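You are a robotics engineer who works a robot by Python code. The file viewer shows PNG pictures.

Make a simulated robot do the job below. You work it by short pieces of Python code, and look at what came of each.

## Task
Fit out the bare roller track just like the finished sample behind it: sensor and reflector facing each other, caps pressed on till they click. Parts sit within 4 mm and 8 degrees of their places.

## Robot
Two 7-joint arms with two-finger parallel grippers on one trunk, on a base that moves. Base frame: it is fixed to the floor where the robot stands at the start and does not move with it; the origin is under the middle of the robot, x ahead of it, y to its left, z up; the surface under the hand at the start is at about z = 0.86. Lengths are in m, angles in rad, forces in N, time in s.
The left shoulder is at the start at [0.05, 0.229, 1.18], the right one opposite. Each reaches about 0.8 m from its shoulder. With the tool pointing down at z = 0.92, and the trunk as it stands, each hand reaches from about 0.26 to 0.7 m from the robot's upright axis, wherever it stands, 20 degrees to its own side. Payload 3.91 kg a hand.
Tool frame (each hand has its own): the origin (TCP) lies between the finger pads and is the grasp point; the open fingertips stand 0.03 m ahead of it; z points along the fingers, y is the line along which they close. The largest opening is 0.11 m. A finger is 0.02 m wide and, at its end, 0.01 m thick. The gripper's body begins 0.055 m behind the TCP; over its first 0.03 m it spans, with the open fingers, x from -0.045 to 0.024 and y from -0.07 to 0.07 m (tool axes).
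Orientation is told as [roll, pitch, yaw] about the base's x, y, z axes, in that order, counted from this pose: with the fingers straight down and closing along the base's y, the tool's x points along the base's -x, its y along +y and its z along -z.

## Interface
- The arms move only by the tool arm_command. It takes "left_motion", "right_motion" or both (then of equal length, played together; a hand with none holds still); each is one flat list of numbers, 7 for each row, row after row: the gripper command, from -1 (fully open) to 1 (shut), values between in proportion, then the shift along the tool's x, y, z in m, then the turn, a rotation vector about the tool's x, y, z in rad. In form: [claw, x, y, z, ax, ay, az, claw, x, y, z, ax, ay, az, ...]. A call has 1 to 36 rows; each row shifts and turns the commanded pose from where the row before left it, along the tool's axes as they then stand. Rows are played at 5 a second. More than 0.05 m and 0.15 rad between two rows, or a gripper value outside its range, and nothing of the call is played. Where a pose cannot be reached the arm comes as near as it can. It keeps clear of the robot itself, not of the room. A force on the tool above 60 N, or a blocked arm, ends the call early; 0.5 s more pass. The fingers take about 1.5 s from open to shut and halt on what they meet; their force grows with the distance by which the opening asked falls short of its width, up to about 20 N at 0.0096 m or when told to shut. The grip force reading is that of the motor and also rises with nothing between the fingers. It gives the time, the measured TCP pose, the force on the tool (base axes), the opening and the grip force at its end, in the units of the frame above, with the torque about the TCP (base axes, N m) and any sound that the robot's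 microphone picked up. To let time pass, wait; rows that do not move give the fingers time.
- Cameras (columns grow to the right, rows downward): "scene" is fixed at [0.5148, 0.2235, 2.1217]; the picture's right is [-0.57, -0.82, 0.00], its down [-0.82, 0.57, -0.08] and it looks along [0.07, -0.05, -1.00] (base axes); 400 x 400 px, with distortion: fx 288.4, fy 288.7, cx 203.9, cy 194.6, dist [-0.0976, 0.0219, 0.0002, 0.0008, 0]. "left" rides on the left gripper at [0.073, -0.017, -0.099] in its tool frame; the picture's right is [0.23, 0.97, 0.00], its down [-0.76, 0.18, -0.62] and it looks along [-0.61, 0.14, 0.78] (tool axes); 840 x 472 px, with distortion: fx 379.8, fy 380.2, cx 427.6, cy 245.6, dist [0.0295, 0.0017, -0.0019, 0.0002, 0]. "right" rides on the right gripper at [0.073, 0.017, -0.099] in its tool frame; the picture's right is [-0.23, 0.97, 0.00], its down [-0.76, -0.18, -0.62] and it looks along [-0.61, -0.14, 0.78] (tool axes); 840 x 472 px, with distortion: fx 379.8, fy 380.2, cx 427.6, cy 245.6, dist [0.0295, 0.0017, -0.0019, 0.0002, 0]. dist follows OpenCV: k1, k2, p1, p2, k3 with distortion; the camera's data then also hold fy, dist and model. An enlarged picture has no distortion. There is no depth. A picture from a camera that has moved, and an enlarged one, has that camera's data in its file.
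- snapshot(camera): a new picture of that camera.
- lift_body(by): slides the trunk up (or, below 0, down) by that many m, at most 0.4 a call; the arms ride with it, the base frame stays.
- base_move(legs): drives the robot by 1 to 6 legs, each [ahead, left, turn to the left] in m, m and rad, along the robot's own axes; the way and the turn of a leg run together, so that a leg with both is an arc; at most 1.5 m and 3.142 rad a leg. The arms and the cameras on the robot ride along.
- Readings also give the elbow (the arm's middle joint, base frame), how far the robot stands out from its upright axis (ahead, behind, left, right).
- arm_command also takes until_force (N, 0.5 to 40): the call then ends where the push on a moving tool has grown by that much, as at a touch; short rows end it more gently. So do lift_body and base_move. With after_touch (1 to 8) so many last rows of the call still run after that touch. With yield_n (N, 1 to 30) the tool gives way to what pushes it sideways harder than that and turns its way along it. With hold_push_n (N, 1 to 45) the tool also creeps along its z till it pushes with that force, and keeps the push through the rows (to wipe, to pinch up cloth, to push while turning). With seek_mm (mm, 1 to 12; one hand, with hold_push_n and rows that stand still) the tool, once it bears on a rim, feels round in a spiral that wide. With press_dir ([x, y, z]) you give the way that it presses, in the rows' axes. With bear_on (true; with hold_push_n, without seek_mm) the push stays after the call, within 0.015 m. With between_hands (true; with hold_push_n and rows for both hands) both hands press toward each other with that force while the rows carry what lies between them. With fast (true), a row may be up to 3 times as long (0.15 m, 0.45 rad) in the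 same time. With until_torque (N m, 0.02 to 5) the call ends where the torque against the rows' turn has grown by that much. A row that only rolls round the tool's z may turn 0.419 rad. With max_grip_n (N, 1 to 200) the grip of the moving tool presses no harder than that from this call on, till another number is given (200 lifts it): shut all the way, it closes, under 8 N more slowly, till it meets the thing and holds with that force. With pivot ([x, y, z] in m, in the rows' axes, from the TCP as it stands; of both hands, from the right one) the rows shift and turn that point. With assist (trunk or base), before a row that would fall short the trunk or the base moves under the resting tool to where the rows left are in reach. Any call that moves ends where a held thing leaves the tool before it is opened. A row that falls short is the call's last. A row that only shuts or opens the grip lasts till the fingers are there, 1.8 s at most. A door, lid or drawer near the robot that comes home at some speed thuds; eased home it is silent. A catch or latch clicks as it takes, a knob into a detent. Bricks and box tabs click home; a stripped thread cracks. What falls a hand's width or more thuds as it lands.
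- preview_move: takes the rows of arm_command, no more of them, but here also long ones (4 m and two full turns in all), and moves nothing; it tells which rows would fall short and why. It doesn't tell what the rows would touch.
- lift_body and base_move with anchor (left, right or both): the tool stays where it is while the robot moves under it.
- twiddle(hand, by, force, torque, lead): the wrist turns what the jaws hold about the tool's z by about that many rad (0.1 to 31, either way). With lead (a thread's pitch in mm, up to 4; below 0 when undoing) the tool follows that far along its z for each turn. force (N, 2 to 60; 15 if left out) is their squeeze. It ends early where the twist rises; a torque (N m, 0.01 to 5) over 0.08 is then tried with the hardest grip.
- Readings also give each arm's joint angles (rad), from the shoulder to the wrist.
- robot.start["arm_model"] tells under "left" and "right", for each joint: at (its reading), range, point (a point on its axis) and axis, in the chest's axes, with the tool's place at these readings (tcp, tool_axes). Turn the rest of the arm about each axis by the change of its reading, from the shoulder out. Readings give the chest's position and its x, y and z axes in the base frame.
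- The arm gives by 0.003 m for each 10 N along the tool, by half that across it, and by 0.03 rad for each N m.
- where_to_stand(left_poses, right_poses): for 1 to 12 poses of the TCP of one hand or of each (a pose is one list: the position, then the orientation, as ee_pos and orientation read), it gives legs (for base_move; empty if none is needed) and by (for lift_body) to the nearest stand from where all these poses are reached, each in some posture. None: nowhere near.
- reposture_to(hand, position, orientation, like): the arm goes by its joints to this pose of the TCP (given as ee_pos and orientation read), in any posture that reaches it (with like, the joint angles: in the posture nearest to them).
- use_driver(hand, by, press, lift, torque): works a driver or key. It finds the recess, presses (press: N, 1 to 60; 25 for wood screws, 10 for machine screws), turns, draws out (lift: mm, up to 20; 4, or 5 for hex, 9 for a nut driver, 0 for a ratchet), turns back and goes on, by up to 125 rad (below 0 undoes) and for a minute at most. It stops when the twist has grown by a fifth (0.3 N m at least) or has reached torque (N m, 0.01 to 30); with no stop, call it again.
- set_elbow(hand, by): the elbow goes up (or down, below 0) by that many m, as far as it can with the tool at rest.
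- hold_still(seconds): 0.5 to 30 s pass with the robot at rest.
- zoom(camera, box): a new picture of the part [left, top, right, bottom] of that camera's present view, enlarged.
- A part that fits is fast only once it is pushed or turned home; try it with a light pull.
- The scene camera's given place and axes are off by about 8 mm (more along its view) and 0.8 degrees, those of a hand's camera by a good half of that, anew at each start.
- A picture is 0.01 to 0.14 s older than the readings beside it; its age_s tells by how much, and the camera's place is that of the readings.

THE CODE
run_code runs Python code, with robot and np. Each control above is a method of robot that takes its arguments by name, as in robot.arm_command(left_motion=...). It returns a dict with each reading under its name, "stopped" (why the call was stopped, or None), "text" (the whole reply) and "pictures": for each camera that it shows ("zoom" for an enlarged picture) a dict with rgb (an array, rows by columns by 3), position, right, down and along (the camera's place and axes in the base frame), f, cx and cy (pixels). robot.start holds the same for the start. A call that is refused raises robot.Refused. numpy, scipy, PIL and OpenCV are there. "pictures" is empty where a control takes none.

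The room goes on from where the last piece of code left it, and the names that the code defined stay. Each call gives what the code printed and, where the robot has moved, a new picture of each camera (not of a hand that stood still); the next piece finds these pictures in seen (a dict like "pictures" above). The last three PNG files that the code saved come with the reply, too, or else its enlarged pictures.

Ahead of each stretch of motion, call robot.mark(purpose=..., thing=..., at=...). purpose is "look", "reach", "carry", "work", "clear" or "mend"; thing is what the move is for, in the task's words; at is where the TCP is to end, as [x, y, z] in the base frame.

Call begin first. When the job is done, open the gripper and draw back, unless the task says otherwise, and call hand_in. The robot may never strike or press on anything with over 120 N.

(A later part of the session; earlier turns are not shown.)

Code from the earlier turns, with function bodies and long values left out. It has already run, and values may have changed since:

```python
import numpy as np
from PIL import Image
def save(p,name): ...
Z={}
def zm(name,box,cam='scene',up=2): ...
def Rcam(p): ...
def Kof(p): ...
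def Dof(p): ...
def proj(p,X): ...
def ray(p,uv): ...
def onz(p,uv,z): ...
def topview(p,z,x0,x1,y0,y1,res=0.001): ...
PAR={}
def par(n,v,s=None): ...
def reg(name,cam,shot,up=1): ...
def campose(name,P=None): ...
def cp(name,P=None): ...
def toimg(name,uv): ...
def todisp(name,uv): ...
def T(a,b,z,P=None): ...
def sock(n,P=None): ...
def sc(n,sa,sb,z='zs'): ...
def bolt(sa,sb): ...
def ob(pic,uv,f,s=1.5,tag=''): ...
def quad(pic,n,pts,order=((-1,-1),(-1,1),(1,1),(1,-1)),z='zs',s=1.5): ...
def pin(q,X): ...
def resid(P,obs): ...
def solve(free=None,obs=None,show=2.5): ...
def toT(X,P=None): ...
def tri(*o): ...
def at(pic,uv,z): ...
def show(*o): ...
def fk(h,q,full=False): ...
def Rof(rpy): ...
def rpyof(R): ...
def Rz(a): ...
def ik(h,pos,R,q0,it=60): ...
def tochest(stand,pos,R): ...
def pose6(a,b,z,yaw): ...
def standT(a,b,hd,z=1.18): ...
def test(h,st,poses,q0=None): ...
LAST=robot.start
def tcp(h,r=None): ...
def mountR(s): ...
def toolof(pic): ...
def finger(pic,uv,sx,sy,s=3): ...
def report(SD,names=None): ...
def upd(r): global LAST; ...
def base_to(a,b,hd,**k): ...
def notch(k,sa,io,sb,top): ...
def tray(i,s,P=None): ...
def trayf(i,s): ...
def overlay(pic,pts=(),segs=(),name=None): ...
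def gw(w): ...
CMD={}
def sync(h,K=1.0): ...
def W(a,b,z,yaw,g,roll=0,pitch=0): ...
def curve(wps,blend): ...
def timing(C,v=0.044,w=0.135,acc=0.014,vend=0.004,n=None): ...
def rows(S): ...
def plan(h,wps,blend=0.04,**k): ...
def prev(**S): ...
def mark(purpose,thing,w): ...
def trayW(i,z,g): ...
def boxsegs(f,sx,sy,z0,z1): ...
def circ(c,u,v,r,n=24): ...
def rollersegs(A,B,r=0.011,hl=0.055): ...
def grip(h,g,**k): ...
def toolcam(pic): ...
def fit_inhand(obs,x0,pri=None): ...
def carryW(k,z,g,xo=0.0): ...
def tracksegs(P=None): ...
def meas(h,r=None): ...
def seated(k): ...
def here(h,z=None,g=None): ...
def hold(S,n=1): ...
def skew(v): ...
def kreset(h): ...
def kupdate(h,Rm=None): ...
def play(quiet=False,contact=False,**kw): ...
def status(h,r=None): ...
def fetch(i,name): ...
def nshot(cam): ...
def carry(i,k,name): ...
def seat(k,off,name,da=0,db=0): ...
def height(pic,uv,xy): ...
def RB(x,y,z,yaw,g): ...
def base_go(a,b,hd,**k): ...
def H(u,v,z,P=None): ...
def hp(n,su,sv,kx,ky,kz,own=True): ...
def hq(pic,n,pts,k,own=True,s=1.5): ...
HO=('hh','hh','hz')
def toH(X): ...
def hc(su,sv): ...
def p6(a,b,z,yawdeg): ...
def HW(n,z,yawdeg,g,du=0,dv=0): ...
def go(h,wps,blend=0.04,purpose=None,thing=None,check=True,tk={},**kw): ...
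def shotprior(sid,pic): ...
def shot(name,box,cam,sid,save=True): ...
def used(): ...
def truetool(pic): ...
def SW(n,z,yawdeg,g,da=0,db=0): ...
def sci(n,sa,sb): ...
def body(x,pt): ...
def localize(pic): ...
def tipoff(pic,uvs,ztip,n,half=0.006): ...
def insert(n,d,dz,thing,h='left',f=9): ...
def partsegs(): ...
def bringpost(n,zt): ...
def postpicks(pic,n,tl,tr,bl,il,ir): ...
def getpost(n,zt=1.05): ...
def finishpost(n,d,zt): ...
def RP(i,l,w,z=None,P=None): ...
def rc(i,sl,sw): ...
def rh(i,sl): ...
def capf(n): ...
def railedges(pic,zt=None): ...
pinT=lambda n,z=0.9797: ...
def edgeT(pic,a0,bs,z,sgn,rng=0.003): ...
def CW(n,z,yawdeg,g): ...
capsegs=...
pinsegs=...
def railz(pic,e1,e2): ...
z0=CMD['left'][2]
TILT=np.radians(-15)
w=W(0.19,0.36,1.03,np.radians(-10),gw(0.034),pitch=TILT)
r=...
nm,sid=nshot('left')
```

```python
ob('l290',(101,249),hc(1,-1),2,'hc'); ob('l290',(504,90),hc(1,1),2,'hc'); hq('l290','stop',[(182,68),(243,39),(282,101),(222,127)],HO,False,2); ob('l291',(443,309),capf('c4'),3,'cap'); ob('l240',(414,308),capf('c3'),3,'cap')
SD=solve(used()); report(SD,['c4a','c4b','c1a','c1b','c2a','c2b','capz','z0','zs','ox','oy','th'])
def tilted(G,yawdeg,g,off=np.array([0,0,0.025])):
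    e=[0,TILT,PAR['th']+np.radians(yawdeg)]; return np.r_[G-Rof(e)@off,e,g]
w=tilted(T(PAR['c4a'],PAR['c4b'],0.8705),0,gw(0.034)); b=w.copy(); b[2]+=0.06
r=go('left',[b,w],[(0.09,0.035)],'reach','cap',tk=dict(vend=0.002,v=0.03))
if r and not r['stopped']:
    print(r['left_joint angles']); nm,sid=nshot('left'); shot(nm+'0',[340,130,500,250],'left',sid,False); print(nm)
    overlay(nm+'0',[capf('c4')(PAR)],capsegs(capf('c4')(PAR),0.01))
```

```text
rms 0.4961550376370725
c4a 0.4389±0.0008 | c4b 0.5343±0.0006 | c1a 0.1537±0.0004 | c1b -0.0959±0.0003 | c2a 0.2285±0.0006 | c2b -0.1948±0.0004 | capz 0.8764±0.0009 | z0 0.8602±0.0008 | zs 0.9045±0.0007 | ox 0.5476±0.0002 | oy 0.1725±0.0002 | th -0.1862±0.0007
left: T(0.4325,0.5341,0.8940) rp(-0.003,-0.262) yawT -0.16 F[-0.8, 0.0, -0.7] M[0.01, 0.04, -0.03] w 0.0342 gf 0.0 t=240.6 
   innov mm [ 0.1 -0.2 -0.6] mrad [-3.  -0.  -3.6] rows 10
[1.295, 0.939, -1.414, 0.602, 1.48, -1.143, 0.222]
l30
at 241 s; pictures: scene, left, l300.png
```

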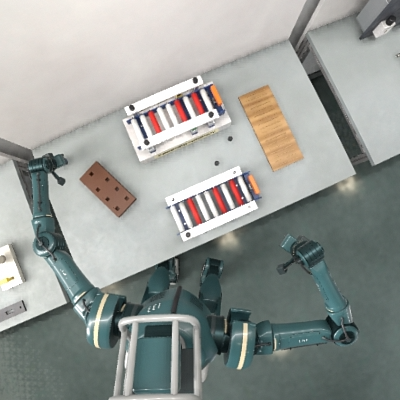

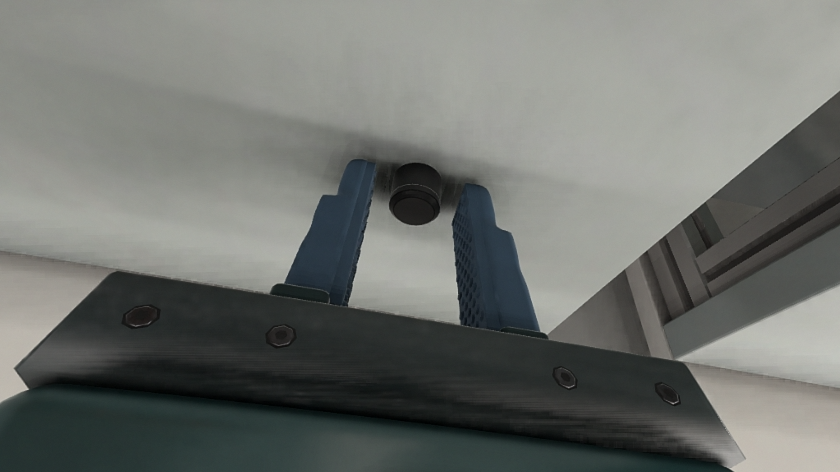

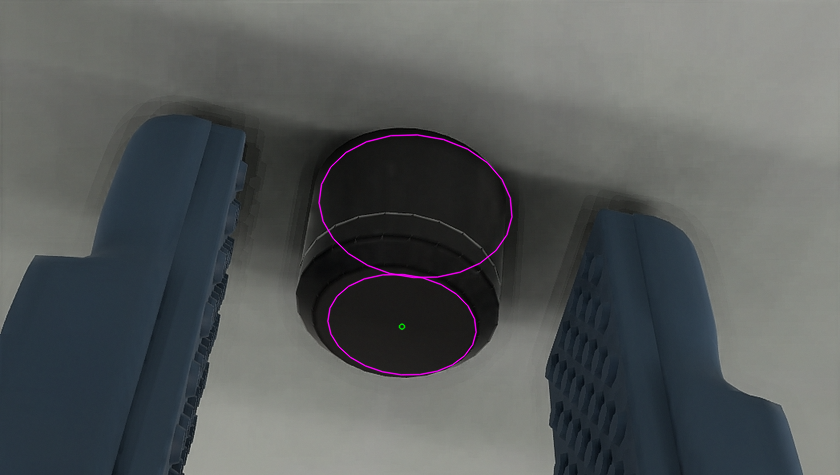

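```python
r=grip('left',1); m=meas('left'); Rg=Rof(m[3:]); print('pitch',m[4])
CT=Rg.T@(capf('c4')(PAR)-m[:3]); CT[1]=0; print('cap top in tool',CT)
if 0.017<r['left_grip_width']<0.021:
    w=tilted(pinT('PF1',1.0163),-40,1,CT); b=w.copy(); b[2]=1.06; a=here('left',1.04); a[:2]+=(w[:2]-a[:2])*0.15
    r=go('left',[here('left',0.93),a,b,w],[(0.02,0.04),(0.05,0.1),(0.06,0.022)],'carry','cap')
    if r:
        nm,sid=nshot('left'); shot(nm+'0',[340,90,500,250],'left',sid); shot(nm+'1',[200,0,600,260],'left',sid,False); print(nm)
        overlay(nm+'1',[pinT('PF1')],pinsegs('PF1')+tracksegs())
```

```text
left: T(0.4329,0.5340,0.8943) rp(0.000,-0.253) yawT -0.22 F[0.0, -0.8, -0.2] M[0.01, 0.01, 0.02] w 0.0188 gf 19.7 t=241.3 
pitch -0.25328090136833
cap top in tool [-0.0013  0.      0.0187]
left: T(0.0706,0.1362,1.0337) rp(0.000,-0.258) yawT -40.05 F[0.0, 1.0, 0.5] M[0.01, 0.0, 0.04] w 0.0188 gf 20.0 t=245.3 
   innov mm [ 0.3 -0.8 -0.3] mrad [ 2.9  3.1 -0.8] rows 18
l31
at 245 s; pictures: scene, left, l310.png, l311.png
```

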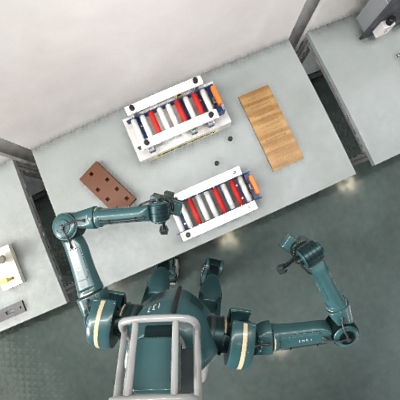

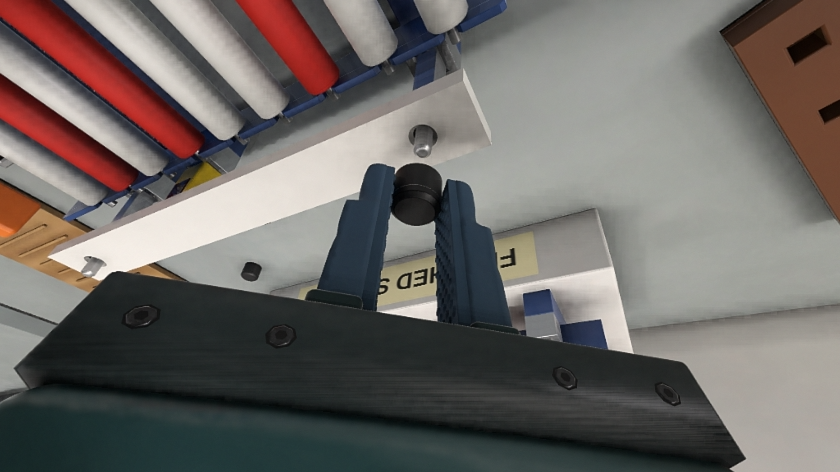

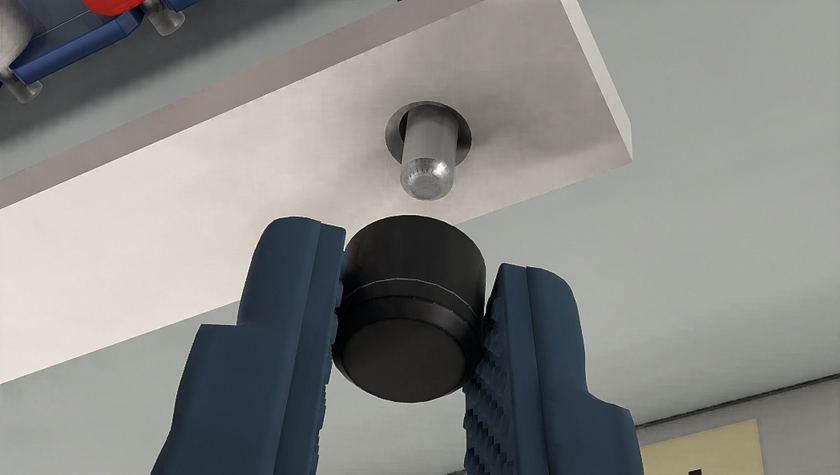

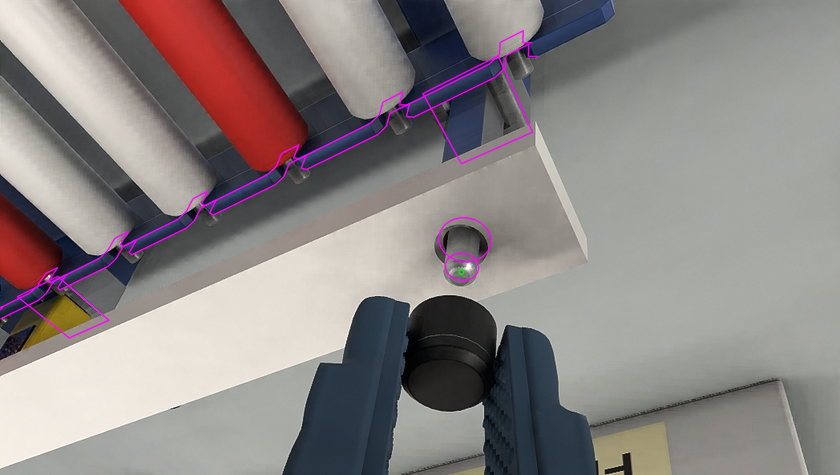

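```python
def capoffset(pic,uvpin,uvcap,n,CT):
    p,R=truetool(pic); zc=(p+R@CT)[2]
    Pn=at(pic,uvpin,0.9810)[0]; C=at(pic,uvcap,zc)[0]; print('pin',toT(Pn),'cap',toT(C),'cap by hand',toT(p+R@CT))
    d=0.5*(Pn-C)+0.5*(pinT(n)-(p+R@CT)); d[2]=0; print('d mm',(Rz(-PAR['th'])@d*1000).round(2)); return d,zc
def presscap(d,zc):
    w=here('left'); w[:3]+=d; w0=w.copy(); w0[2]-=0.010; w[2]-=zc-0.9850+0.0045
    r=go('left',[w0,w],0.004,'work','cap',tk=dict(v=0.005,vend=0.002),until_force=12,contact=True)
    return 'snap' in r['text']
def pullcheck():
    nm,sid=nshot('left'); shot(nm+'0',[300,90,560,236],'left',sid,False); A=Z[nm+'0']['rgb']
    z0=CMD['left'][2]; w=here('left',z0+0.004); mark('work','cap',w)
    r=play(left=plan('left',[w],v=0.002),until_force=4,contact=True)
    nm,sid=nshot('left'); shot(nm+'0',[300,90,560,236],'left',sid,False); B=Z[nm+'0']['rgb']
    Image.fromarray(np.vstack([A,B])).save('pull.png'); return z0
PAR['c4a']; d,zc=capoffset('l310',(426,186),(404,361),'PF1',CT)
if np.abs(d).max()<0.003 and presscap(d,zc): z0=pullcheck()
```

```text
pin [[0.0755 0.1325 0.981 ]] cap [[0.0753 0.1321 1.0159]] cap by hand [[0.0753 0.1323 1.0159]]
d mm [-0.08  0.54  0.  ]
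left: T(0.0708,0.1377,1.0040) rp(-0.003,-0.265) yawT -39.99 F[-0.1, -1.0, 9.6] M[-0.03, 0.05, -0.05] w 0.0188 gf 20.3 t=247.3 ['heard: snap']
   innov mm [0.4 0.4 5.5] mrad [-4.8 -1.1 -0.8] rows 8
left: T(0.0701,0.1380,1.0044) rp(-0.005,-0.262) yawT -39.83 F[-0.3, -1.5, 1.9] M[-0.14, 0.0, -0.05] w 0.0188 gf 20.2 t=247.9 
   innov mm [-0.2  0.7  1.4] mrad [-3.5  2.8  1.5] rows 2
at 248 s; pictures: scene, left, pull.png
```

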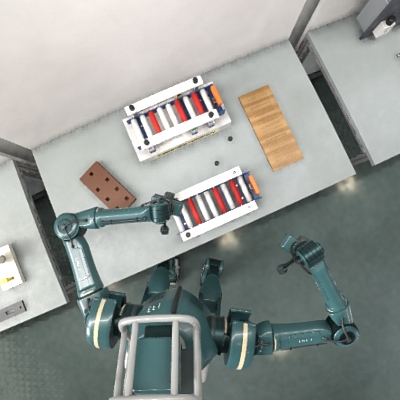

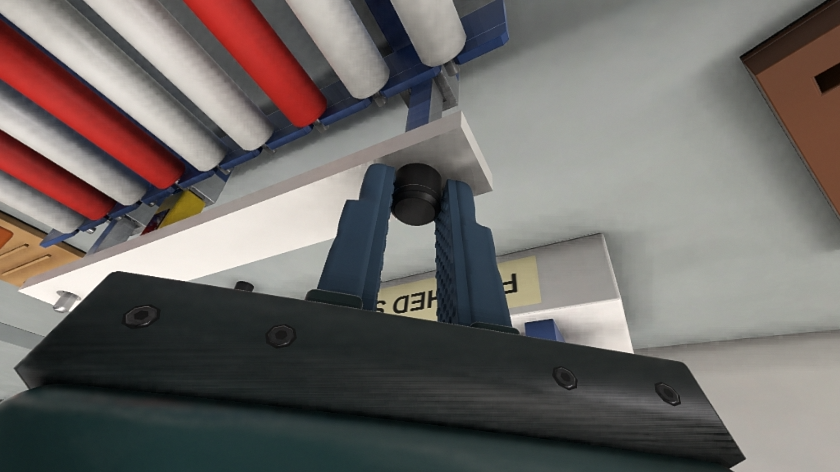

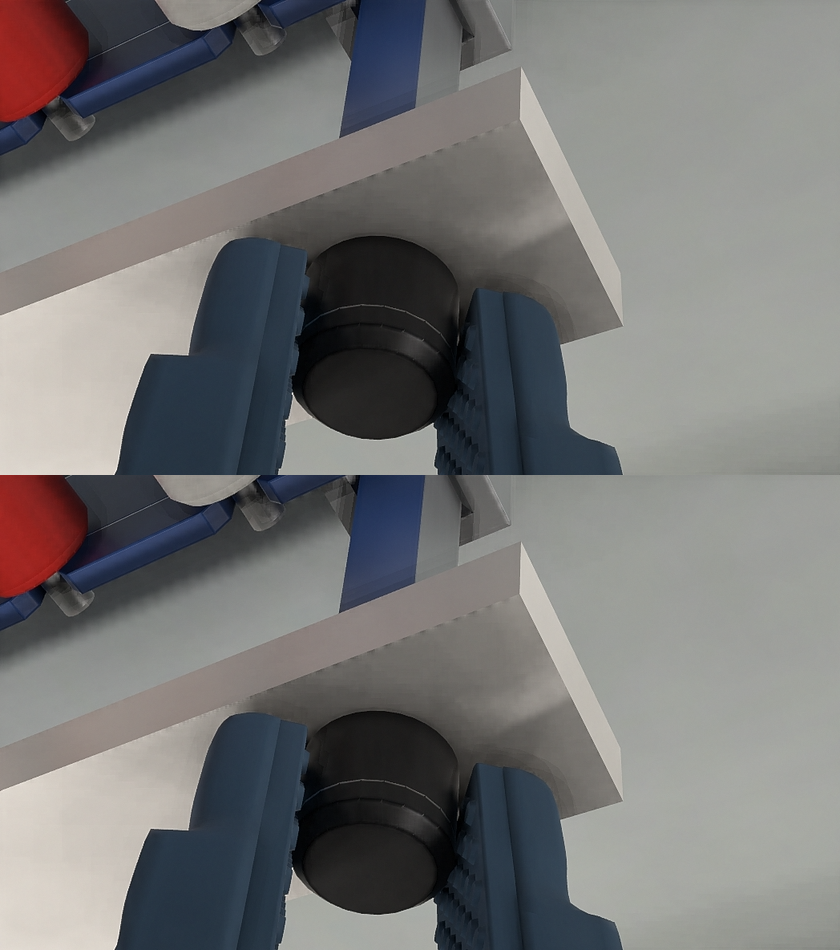

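```python
def pullcheck(dz):
    nm,sid=nshot('left'); shot(nm+'0',[300,90,560,236],'left',sid,False); A=Z[nm+'0']['rgb']
    w=here('left',CMD['left'][2]+dz); mark('work','cap',w)
    r=play(left=plan('left',[w],v=0.003),contact=True)
    nm,sid=nshot('left'); shot(nm+'0',[300,90,560,236],'left',sid,False); B=Z[nm+'0']['rgb']
    Image.fromarray(np.vstack([A,B])).save('pull.png')
pullcheck(0.004)
```

```text
left: T(0.0699,0.1384,1.0069) rp(-0.005,-0.259) yawT -39.91 F[-1.6, -0.5, -1.6] M[-0.14, 0.08, -0.03] w 0.0188 gf 19.8 t=248.6 
   innov mm [-0.5  1.1 -0.2] mrad [-1.7  4.9  0.2] rows 2
at 249 s; pictures: scene, pull.png
```

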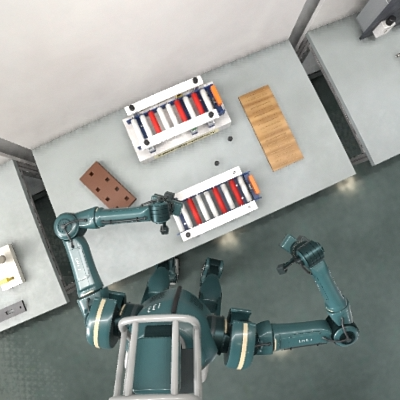

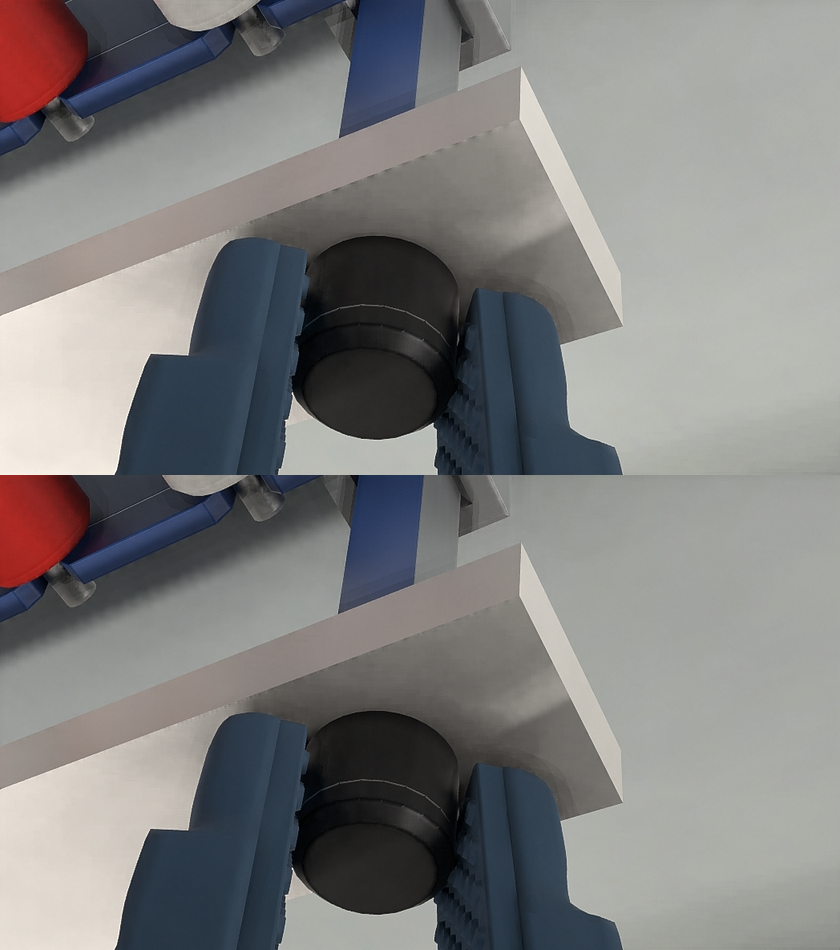

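```python
def setdown(dz):
    w=here('left',CMD['left'][2]-dz); mark('work','cap',w)
    r=play(left=plan('left',[w],v=0.003),until_force=8,contact=True)
    mark('clear','cap',CMD['left']); grip('left',gw(0.034))
setdown(0.0042)
w=here('left',1.065); w[3:5]=0; w[5]=PAR['th']+np.radians(-75); w[:2]+=Rz(PAR['th'])[:2,:2]@[0.03,0.0]
r=go('left',[here('left',1.035),w],[(0.012,0.02)],'clear','cap')
if r:
    mark('reach','cap',CW('c2',0.9,0,0)); r=base_go(-0.37,-0.02,-30)
```

```text
left: T(0.0705,0.1388,1.0040) rp(-0.005,-0.259) yawT -39.87 F[-0.9, -1.4, 3.0] M[-0.13, 0.08, -0.05] w 0.0188 gf 20.1 t=249.3 
   innov mm [0.2 1.4 1.1] mrad [-1.3  4.7  1. ] rows 2
left: T(0.0700,0.1392,1.0025) rp(-0.002,-0.259) yawT -39.97 F[0.1, 0.5, -0.4] M[-0.03, 0.0, 0.04] w 0.0342 gf 0.1 t=249.9 
left: T(0.1007,0.1384,1.0644) rp(-0.005,0.001) yawT -75.08 F[-0.1, -0.6, -0.9] M[0.02, -0.01, 0.02] w 0.0342 gf 0.0 t=252.1 
   innov mm [ 0.4  0.8 -0.6] mrad [-0.4  5.6 -1.3] rows 9
leg [0.16197859948539955, -0.28598675838812493, 0.03324034168521095]
None stand [-0.3716 -0.0242  0.    ] -30.12836212322981
left: T(0.0973,-0.1769,1.0655) rp(-0.005,0.000) yawT -73.08 F[0.4, -0.1, 0.5] M[-0.03, 0.0, 0.02] w 0.0342 gf 0.2 t=255.3 
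   innov [ 2.1  1.4  0.7 -0.3  4.6  0.2]
right: T(-0.2473,-0.5116,1.1007) rp(0.000,-0.002) yawT -56.74 F[-0.5, 0.3, 0.2] M[-0.05, -0.04, 0.01] w 0.0338 gf 0.0 t=255.3 
   innov [ 2.4  1.1  0.3 -1.5 -0.3  2. ]
at 255 s; pictures: scene, right, left
```

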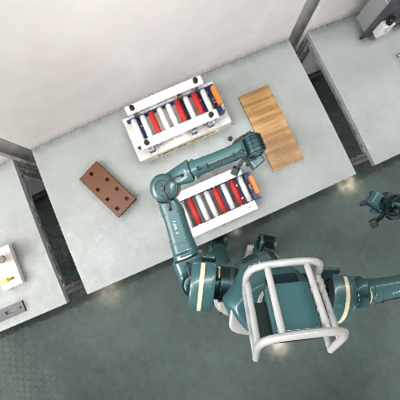

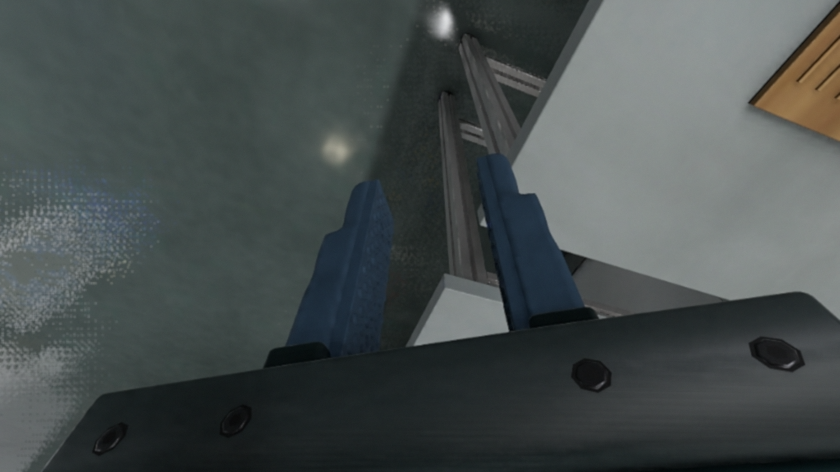

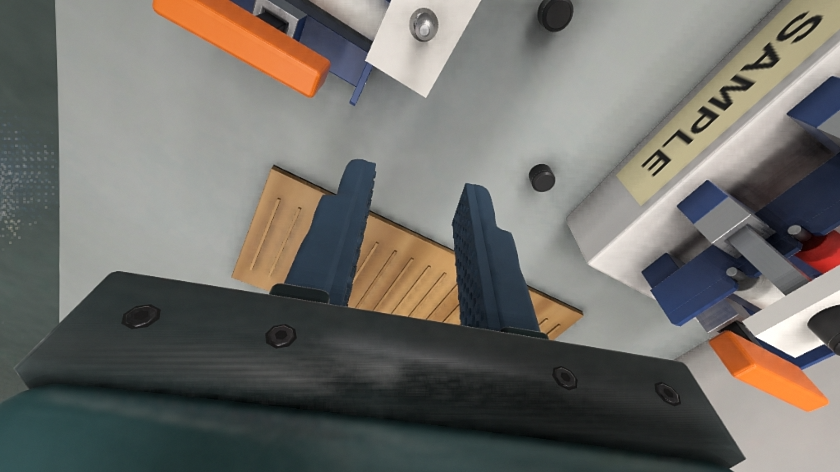

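```python
nm,sid=nshot('left'); shot(nm+'0',[500,140,700,300],'left',sid,False); print(nm)
print('plinth',toT(at(nm+'0',proj(Z[nm+'0'],onz(LAST['_cam_left'],[(567,217)],0.86)),0.86)))
w=CW('c2',0.935,0,gw(0.034)); b=w.copy(); b[2]=1.03; b[:2]-=Rz(PAR['th'])[:2,:2]@[0.02,0]
r=go('left',[b,w],[(0.03,0.04)],'reach','cap')
if r:
    nm,sid=nshot('left'); shot(nm+'0',[340,70,500,200],'left',sid,False); print(nm)
    overlay(nm+'0',[capf('c2')(PAR)],capsegs(capf('c2')(PAR),0.01))
```

```text
l36
plinth [[ 0.2813 -0.2171  0.86  ]]
left: T(0.2289,-0.1947,0.9344) rp(0.002,0.007) yawT -0.11 F[-0.4, -0.3, 0.3] M[0.0, -0.01, 0.04] w 0.0342 gf 0.0 t=258.8 
   innov mm [ 0.4  0.1 -0.6] mrad [ 1.5  6.8 -1.9] rows 15
l37
at 259 s; pictures: scene, left, l370.png
```

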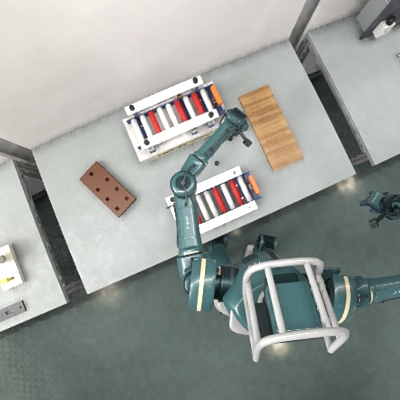

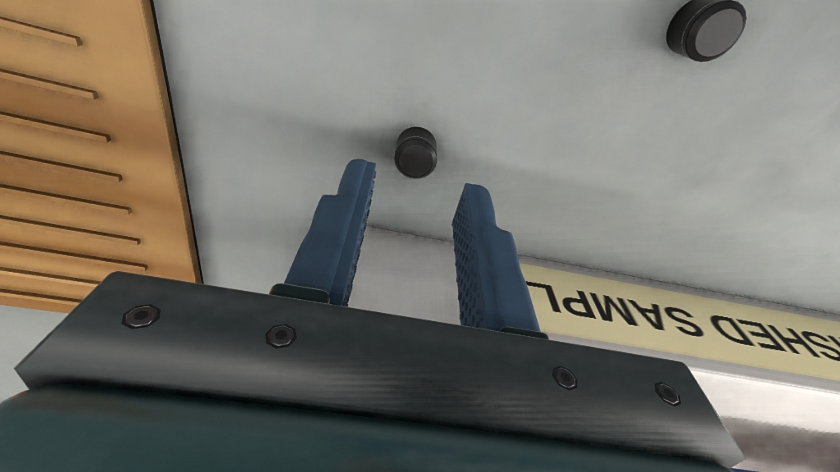

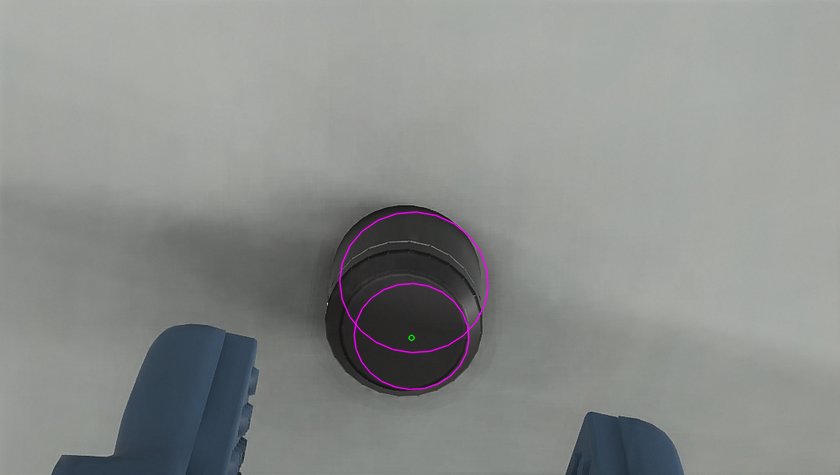

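```python
def takecap(pic,uv):
    X=at(pic,uv,PAR['capz'])[0]; p,R=truetool(pic); d=X-p; print('cap from tcp mm',(Rz(-PAR['th'])@d*1000).round(1))
    w=here('left'); w[:2]+=d[:2]; w[2]=0.8945
    r=go('left',[w],purpose='reach',thing='cap',tk=dict(v=0.02,vend=0.002))
    if not r or r['stopped']: return None
    r=grip('left',1); m=meas('left'); CT=Rof(m[3:]).T@(X-m[:3]); CT[1]=0; print('cap top in tool',CT)
    return CT if 0.017<r['left_grip_width']<0.021 else None
def bringcap(n,yawdeg,CT,blend=(0.09,0.06)):
    w=SW(n,1.0163,yawdeg,1); w[:3]-=Rof(w[3:6])@CT; b=w.copy(); b[2]=1.06
    r=go('left',[here('left',1.06),b,w],[blend,(0.06,0.022)],'carry','cap')
    if r:
        nm,sid=nshot('left'); shot(nm+'0',[340,90,500,250],'left',sid); shot(nm+'1',[200,0,600,260],'left',sid,False); print(nm)
        overlay(nm+'1',[pinT(n,0.981)],pinsegs(n)+tracksegs())
CT=takecap('l370',(403,334))
if CT is not None: bringcap('PN2',-100,CT)
```

```text
cap from tcp mm [ -0.6  -1.2 -58. ]
left: T(0.2287,-0.1961,0.8942) rp(0.001,0.007) yawT -0.09 F[0.0, -0.2, -0.9] M[0.03, 0.01, 0.0] w 0.0342 gf 0.1 t=259.9 
   innov mm [ 0.7 -0.1 -0.3] mrad [ 1.   5.9 -1.3] rows 4
left: T(0.2288,-0.1961,0.8941) rp(0.001,0.007) yawT -0.09 F[1.4, -0.2, 0.1] M[-0.02, 0.0, 0.0] w 0.019 gf 19.5 t=260.7 
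cap top in tool [0.0004 0.     0.0176]
left: T(-0.0751,-0.1333,1.0347) rp(-0.005,0.003) yawT -100.13 F[-0.5, -0.8, 0.6] M[-0.01, -0.02, 0.02] w 0.019 gf 19.8 t=265.2 
   innov mm [-0.1  0.1  0.7] mrad [ 3.9  4.9 -2.2] rows 20
l38
at 265 s; pictures: scene, left, l380.png, l381.png
```

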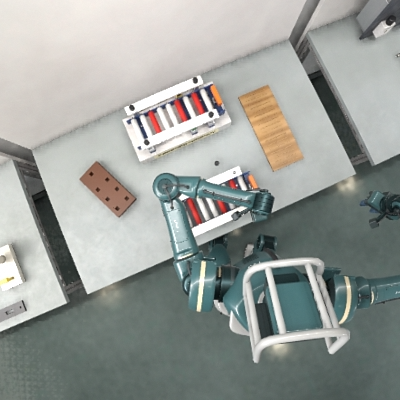

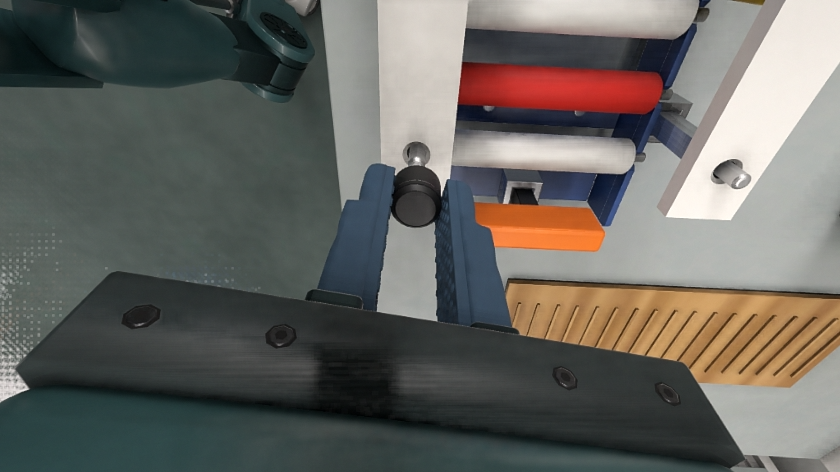

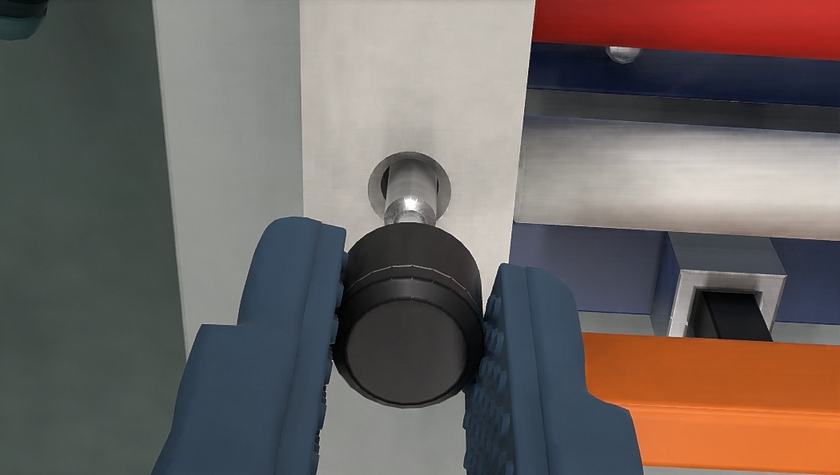

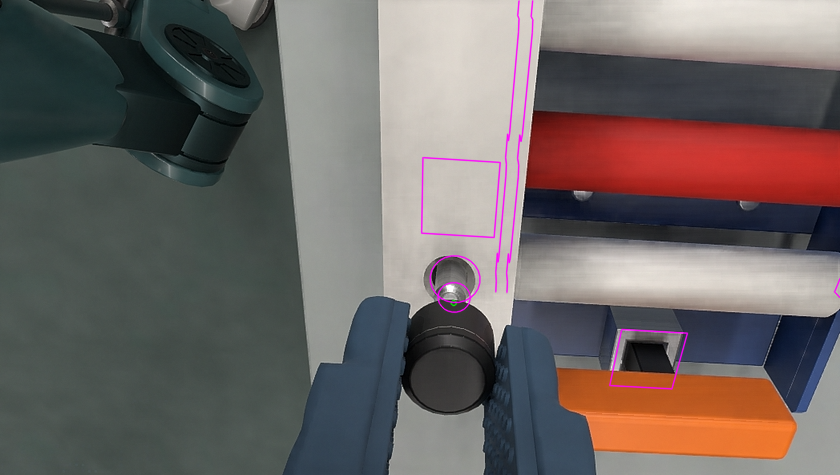

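```python
d,zc=capoffset('l380',(410,223),(407,352),'PN2',CT)
if np.abs(d).max()<0.003 and presscap(d,zc):
    zseat=0.9852+CT[2]; pullcheck(zseat+0.004-CMD['left'][2])
```

```text
pin [[-0.0759 -0.1324  0.981 ]] cap [[-0.0752 -0.1325  1.017 ]] cap by hand [[-0.0751 -0.1328  1.017 ]]
d mm [-0.28  0.01  0.  ]
left: T(-0.0741,-0.1334,1.0048) rp(-0.002,-0.001) yawT -100.08 F[-0.3, 0.9, 1.3] M[-0.02, 0.01, 0.01] w 0.019 gf 19.5 t=267.6 ['heard: snap', "stopped in row 8 (left hand): the force on the tool changed by as much as was asked; the commanded pose now lies on the row's line, as far along as the tool got"]
   innov mm [ 1.2 -0.1 -0. ] mrad [-0.9  1.2 -1.1] rows 8
left: T(-0.0741,-0.1320,1.0051) rp(-0.003,-0.001) yawT -100.10 F[-1.0, 0.5, -1.5] M[-0.03, 0.03, 0.0] w 0.019 gf 20.6 t=268.3 
   innov mm [ 1.   1.3 -1.7] mrad [-0.8  2.3 -1.5] rows 1
at 268 s; pictures: scene, left, pull.png
```

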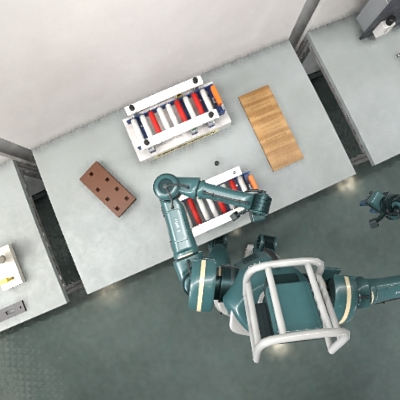

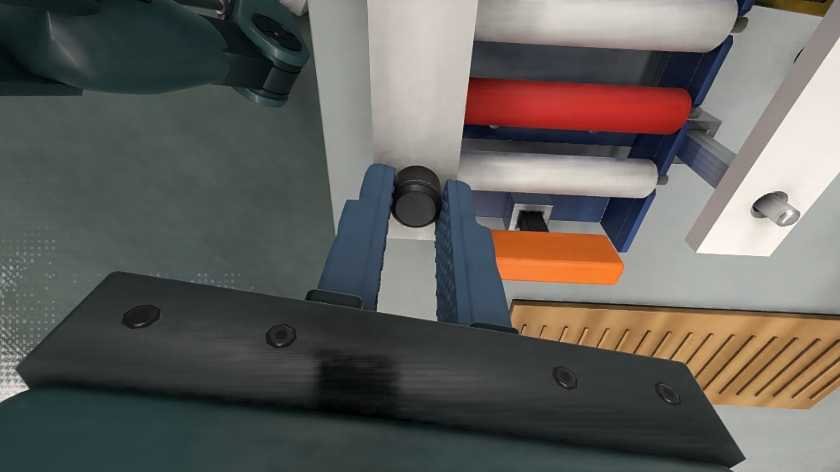

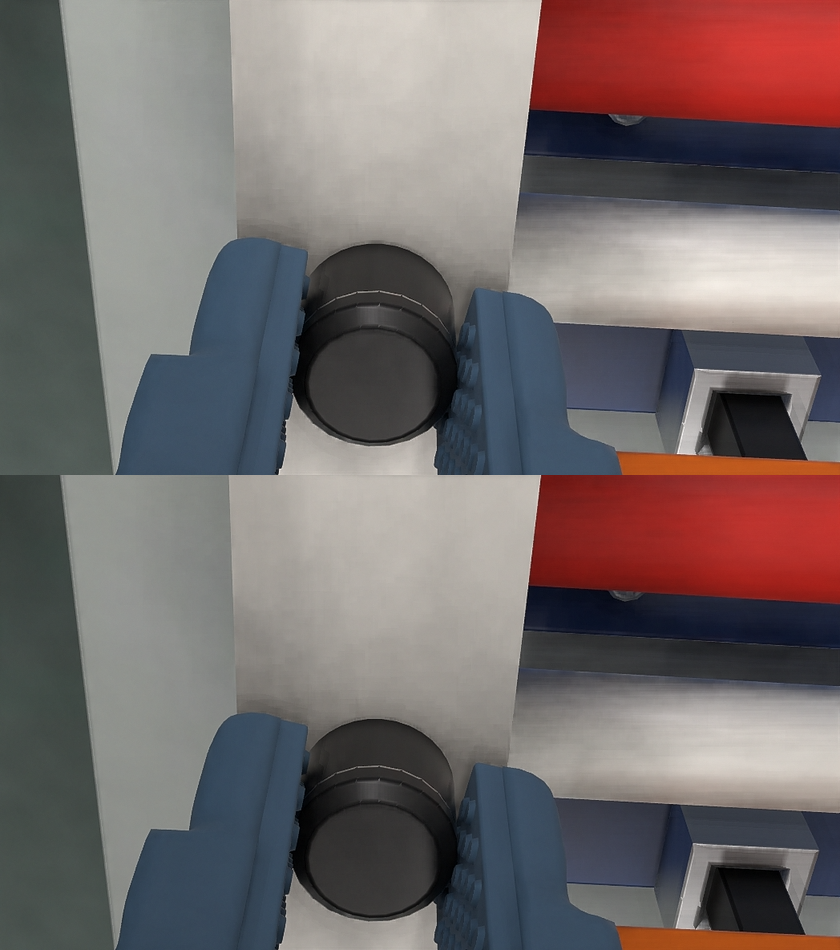

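```python
r=upd(robot.hold_still(seconds=1.0)); print([l for l in r['text'].split('\n') if 'force' in l or 'torque' in l])
```

```text
['left_contact_force: [-1.0, 0.0, -0.7]', 'left_mean force: [-0.37, -0.54, -1.1]', 'left_wrist_torque: [-0.04, 0.02, -0.03]', 'left_finger_force: 19.5', 'right_contact_force: [-0.2, -0.2, 0.7]', 'right_mean force: [0.03, -0.17, 0.15]', 'right_wrist_torque: [-0.02, 0.0, 0.02]', 'right_finger_force: 0.2']
at 269 s; pictures: scene
```

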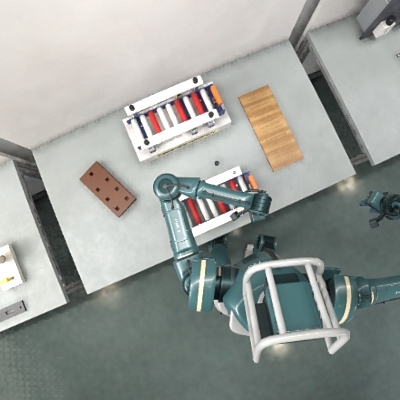

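```python
setdown(0.003)
w=CW('c1',0.945,-180,gw(0.034)); b=w.copy(); b[2]=1.055
r=go('left',[here('left',1.055),b,w],[(0.03,0.06),(0.04,0.04)],'reach','cap')
if r:
    nm,sid=nshot('left'); shot(nm+'0',[340,70,500,200],'left',sid,False); print(nm)
    overlay(nm+'0',[capf('c1')(PAR)],capsegs(capf('c1')(PAR),0.01))
```

```text
left: T(-0.0739,-0.1324,1.0043) rp(-0.001,-0.000) yawT -100.05 F[-0.8, -0.2, 2.5] M[-0.02, -0.03, 0.01] w 0.019 gf 20.3 t=269.8 
   innov mm [1.1 0.7 1.3] mrad [-0.3  0.7 -0.6] rows 1
left: T(-0.0744,-0.1328,1.0034) rp(-0.002,-0.001) yawT -100.07 F[0.4, 0.7, -0.8] M[-0.02, 0.0, -0.03] w 0.034 gf 0.1 t=270.4 
left: T(0.1539,-0.0958,0.9442) rp(-0.004,-0.002) yawT 179.89 F[0.7, 0.2, 0.2] M[-0.05, 0.01, -0.02] w 0.034 gf 0.0 t=274.3 
   innov mm [ 0.1  0.  -0.8] mrad [ 3.8  1.6 -2. ] rows 17
l41
at 274 s; pictures: scene, left, l410.png
```

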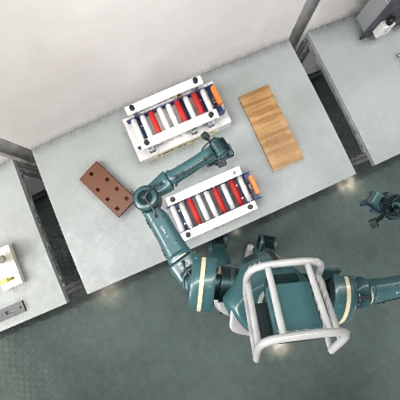

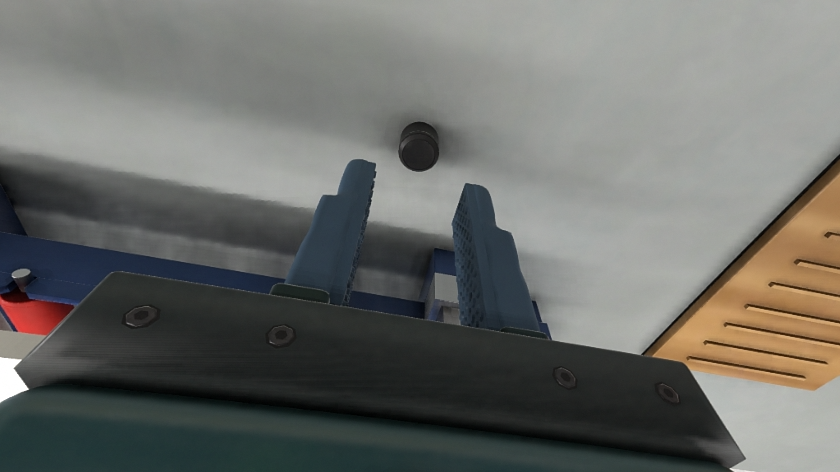

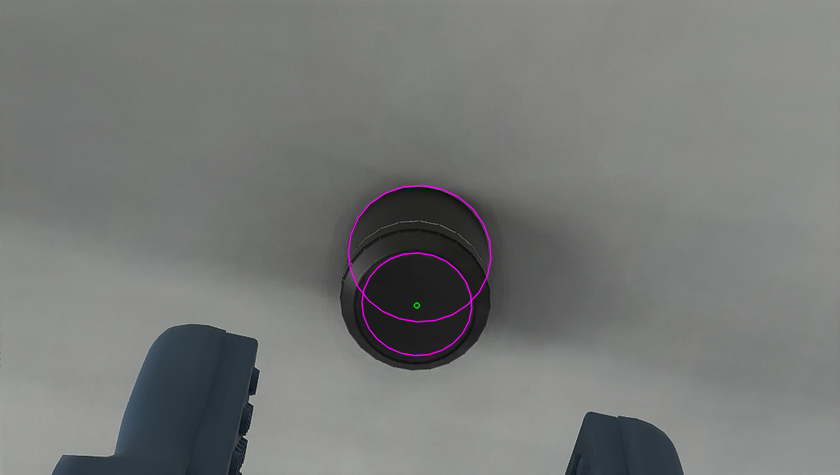

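```python
CT=takecap('l410',(415,308))
if CT is not None: bringcap('PF2',-180,CT,(0.055,0.04))
```

```text
cap from tcp mm [ -0.6   0.  -67.8]
left: T(0.1542,-0.0954,0.8947) rp(-0.003,-0.002) yawT 179.85 F[-0.4, 0.6, 0.3] M[0.01, 0.0, 0.06] w 0.034 gf 0.1 t=275.5 
   innov mm [1.  0.5 0.2] mrad [ 2.9  1.6 -2.5] rows 4
left: T(0.1538,-0.0950,0.8947) rp(-0.003,-0.002) yawT 179.85 F[-0.1, 0.7, 0.5] M[0.01, -0.05, 0.0] w 0.0187 gf 20.1 t=276.2 
cap top in tool [-0.0005  0.      0.0183]
left: T(0.0769,-0.1333,1.0340) rp(-0.004,-0.001) yawT 179.91 F[0.0, -0.5, 1.3] M[0.0, 0.01, 0.02] w 0.0187 gf 20.0 t=278.6 
   innov mm [ 1.5 -0.3 -0.5] mrad [ 4.1  1.5 -1.5] rows 10
l42
at 279 s; pictures: scene, left, l420.png, l421.png
```

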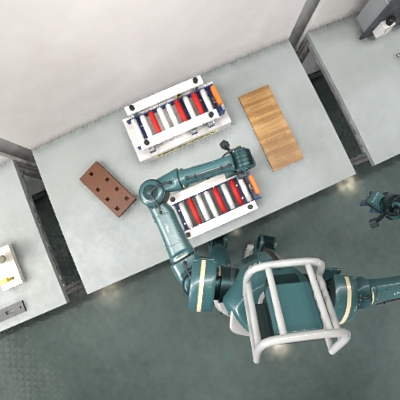

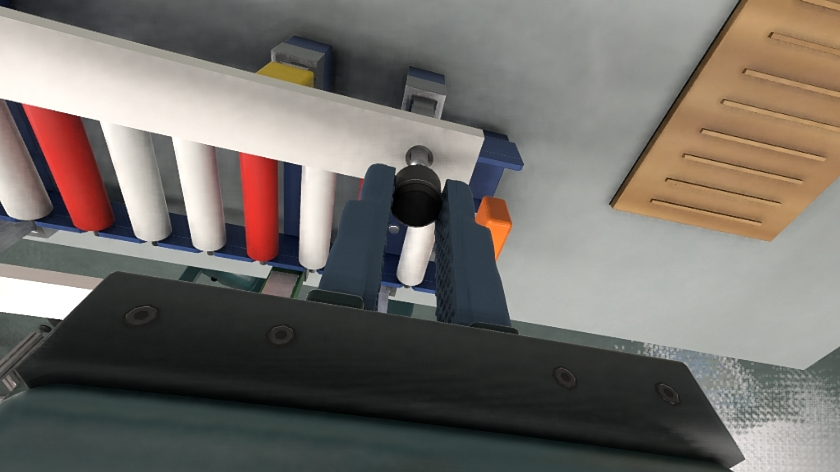

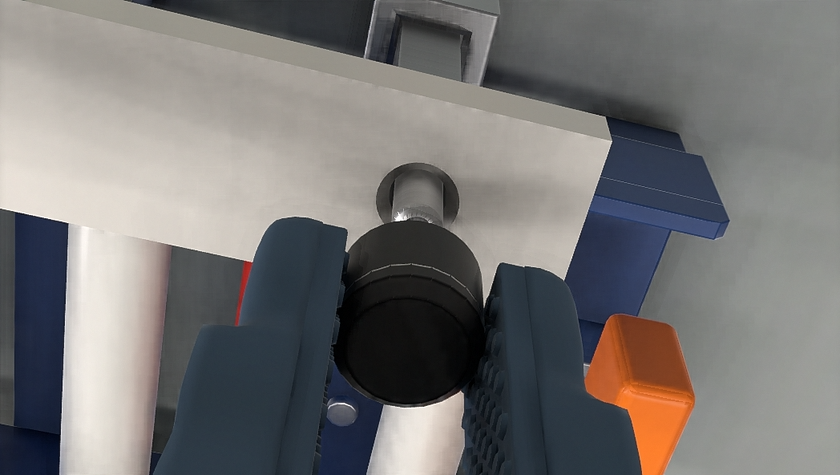

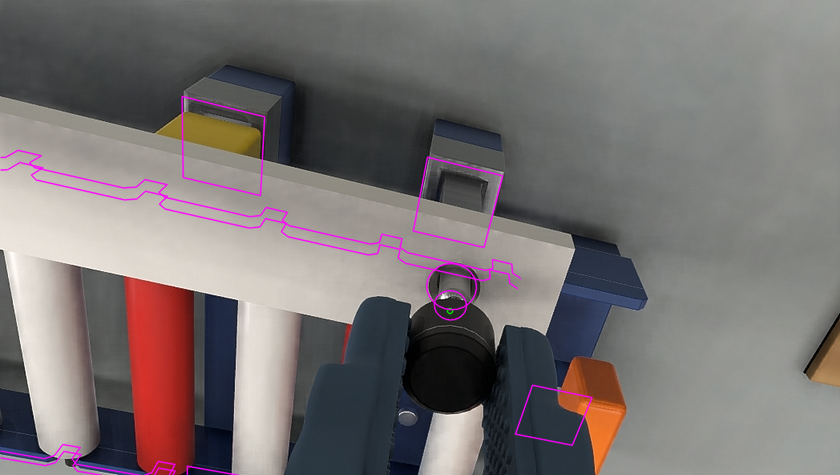

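```python
d,zc=capoffset('l420',(417,233),(406,350),'PF2',CT)
if np.abs(d).max()<0.003 and presscap(d,zc):
    zseat=0.9852+CT[2]; dz=zseat+0.0055-CMD['left'][2]; print('dz',dz); pullcheck(dz)
```

```text
pin [[ 0.0764 -0.1338  0.981 ]] cap [[ 0.0774 -0.133   1.0158]] cap by hand [[ 0.0764 -0.1332  1.0158]]
d mm [-1.23 -0.27  0.  ]
left: T(0.0744,-0.1344,1.0039) rp(0.001,0.002) yawT 179.85 F[0.8, 0.6, 12.0] M[0.08, 0.0, 0.0] w 0.0187 gf 20.0 t=280.5 ['heard: snap']
   innov mm [-0.1 -1.   4.8] mrad [-0.9 -2.3 -2.6] rows 8
dz 0.009446531842481343
left: T(0.0743,-0.1329,1.0078) rp(-0.001,-0.000) yawT 179.87 F[-0.8, 0.1, -1.5] M[-0.08, -0.02, 0.01] w 0.0187 gf 20.5 t=281.9 
   innov mm [-0.3  0.5 -1.2] mrad [ 1.   0.1 -2.1] rows 4
at 282 s; pictures: scene, left, pull.png
```

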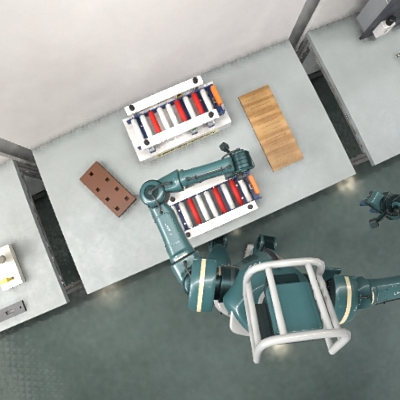

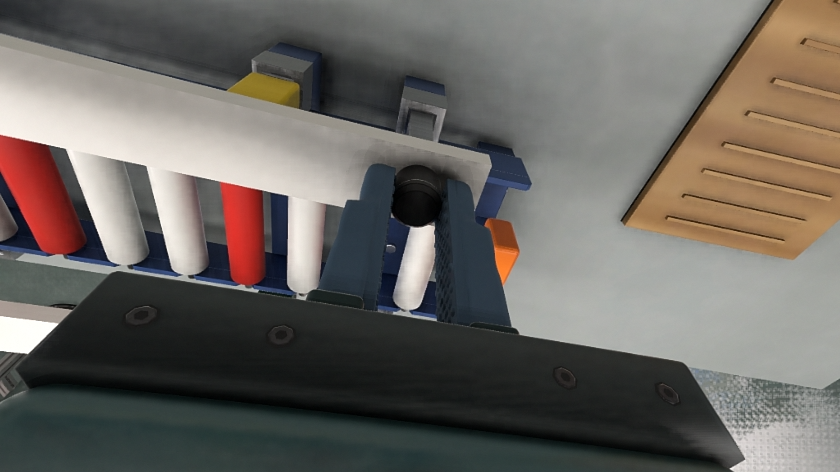

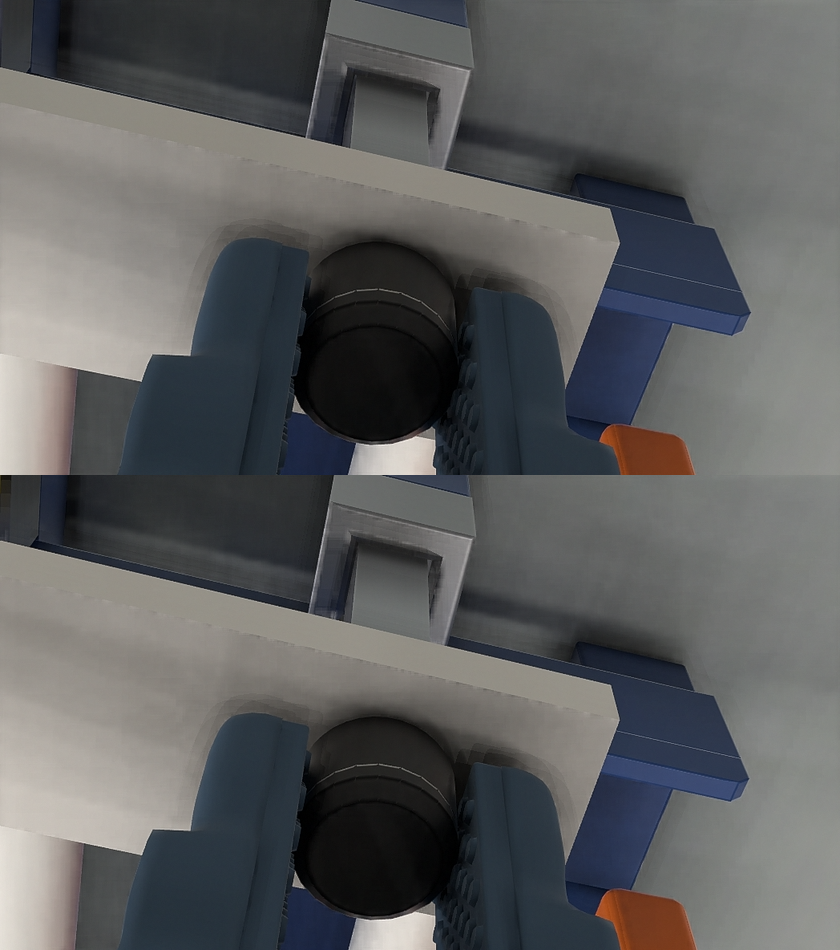

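```python
setdown(0.0062)
w=W(0.04,0.34,1.12,np.radians(-110),-1)
r=go('left',[here('left',1.08),w],[(0.04,0.10)],'clear','cap')
zm('f1',[160,163,270,253]); reg('f1','scene','S',2); zm('f2',[115,68,240,168]); reg('f2','scene','S',2)
```

```text
left: T(0.0745,-0.1332,1.0048) rp(-0.001,0.000) yawT 179.86 F[0.1, 0.7, 5.0] M[0.01, 0.05, -0.03] w 0.0187 gf 20.1 t=282.8 
   innov mm [-0.1  0.2  2.1] mrad [ 0.8 -0.6 -2.2] rows 3
left: T(0.0752,-0.1335,1.0025) rp(-0.003,-0.000) yawT 179.87 F[0.4, -0.5, 0.0] M[-0.02, 0.0, 0.0] w 0.0335 gf 0.1 t=283.6 
left: T(0.0385,0.3415,1.1200) rp(-0.001,0.001) yawT -109.87 F[0.4, 0.4, 0.5] M[0.0, -0.02, -0.02] w 0.1087 gf 0.1 t=287.3 
   innov mm [-1.5  1.5 -0. ] mrad [1.5 0.8 2.2] rows 16
at 287 s; pictures: scene, left, f1.png, f2.png
```

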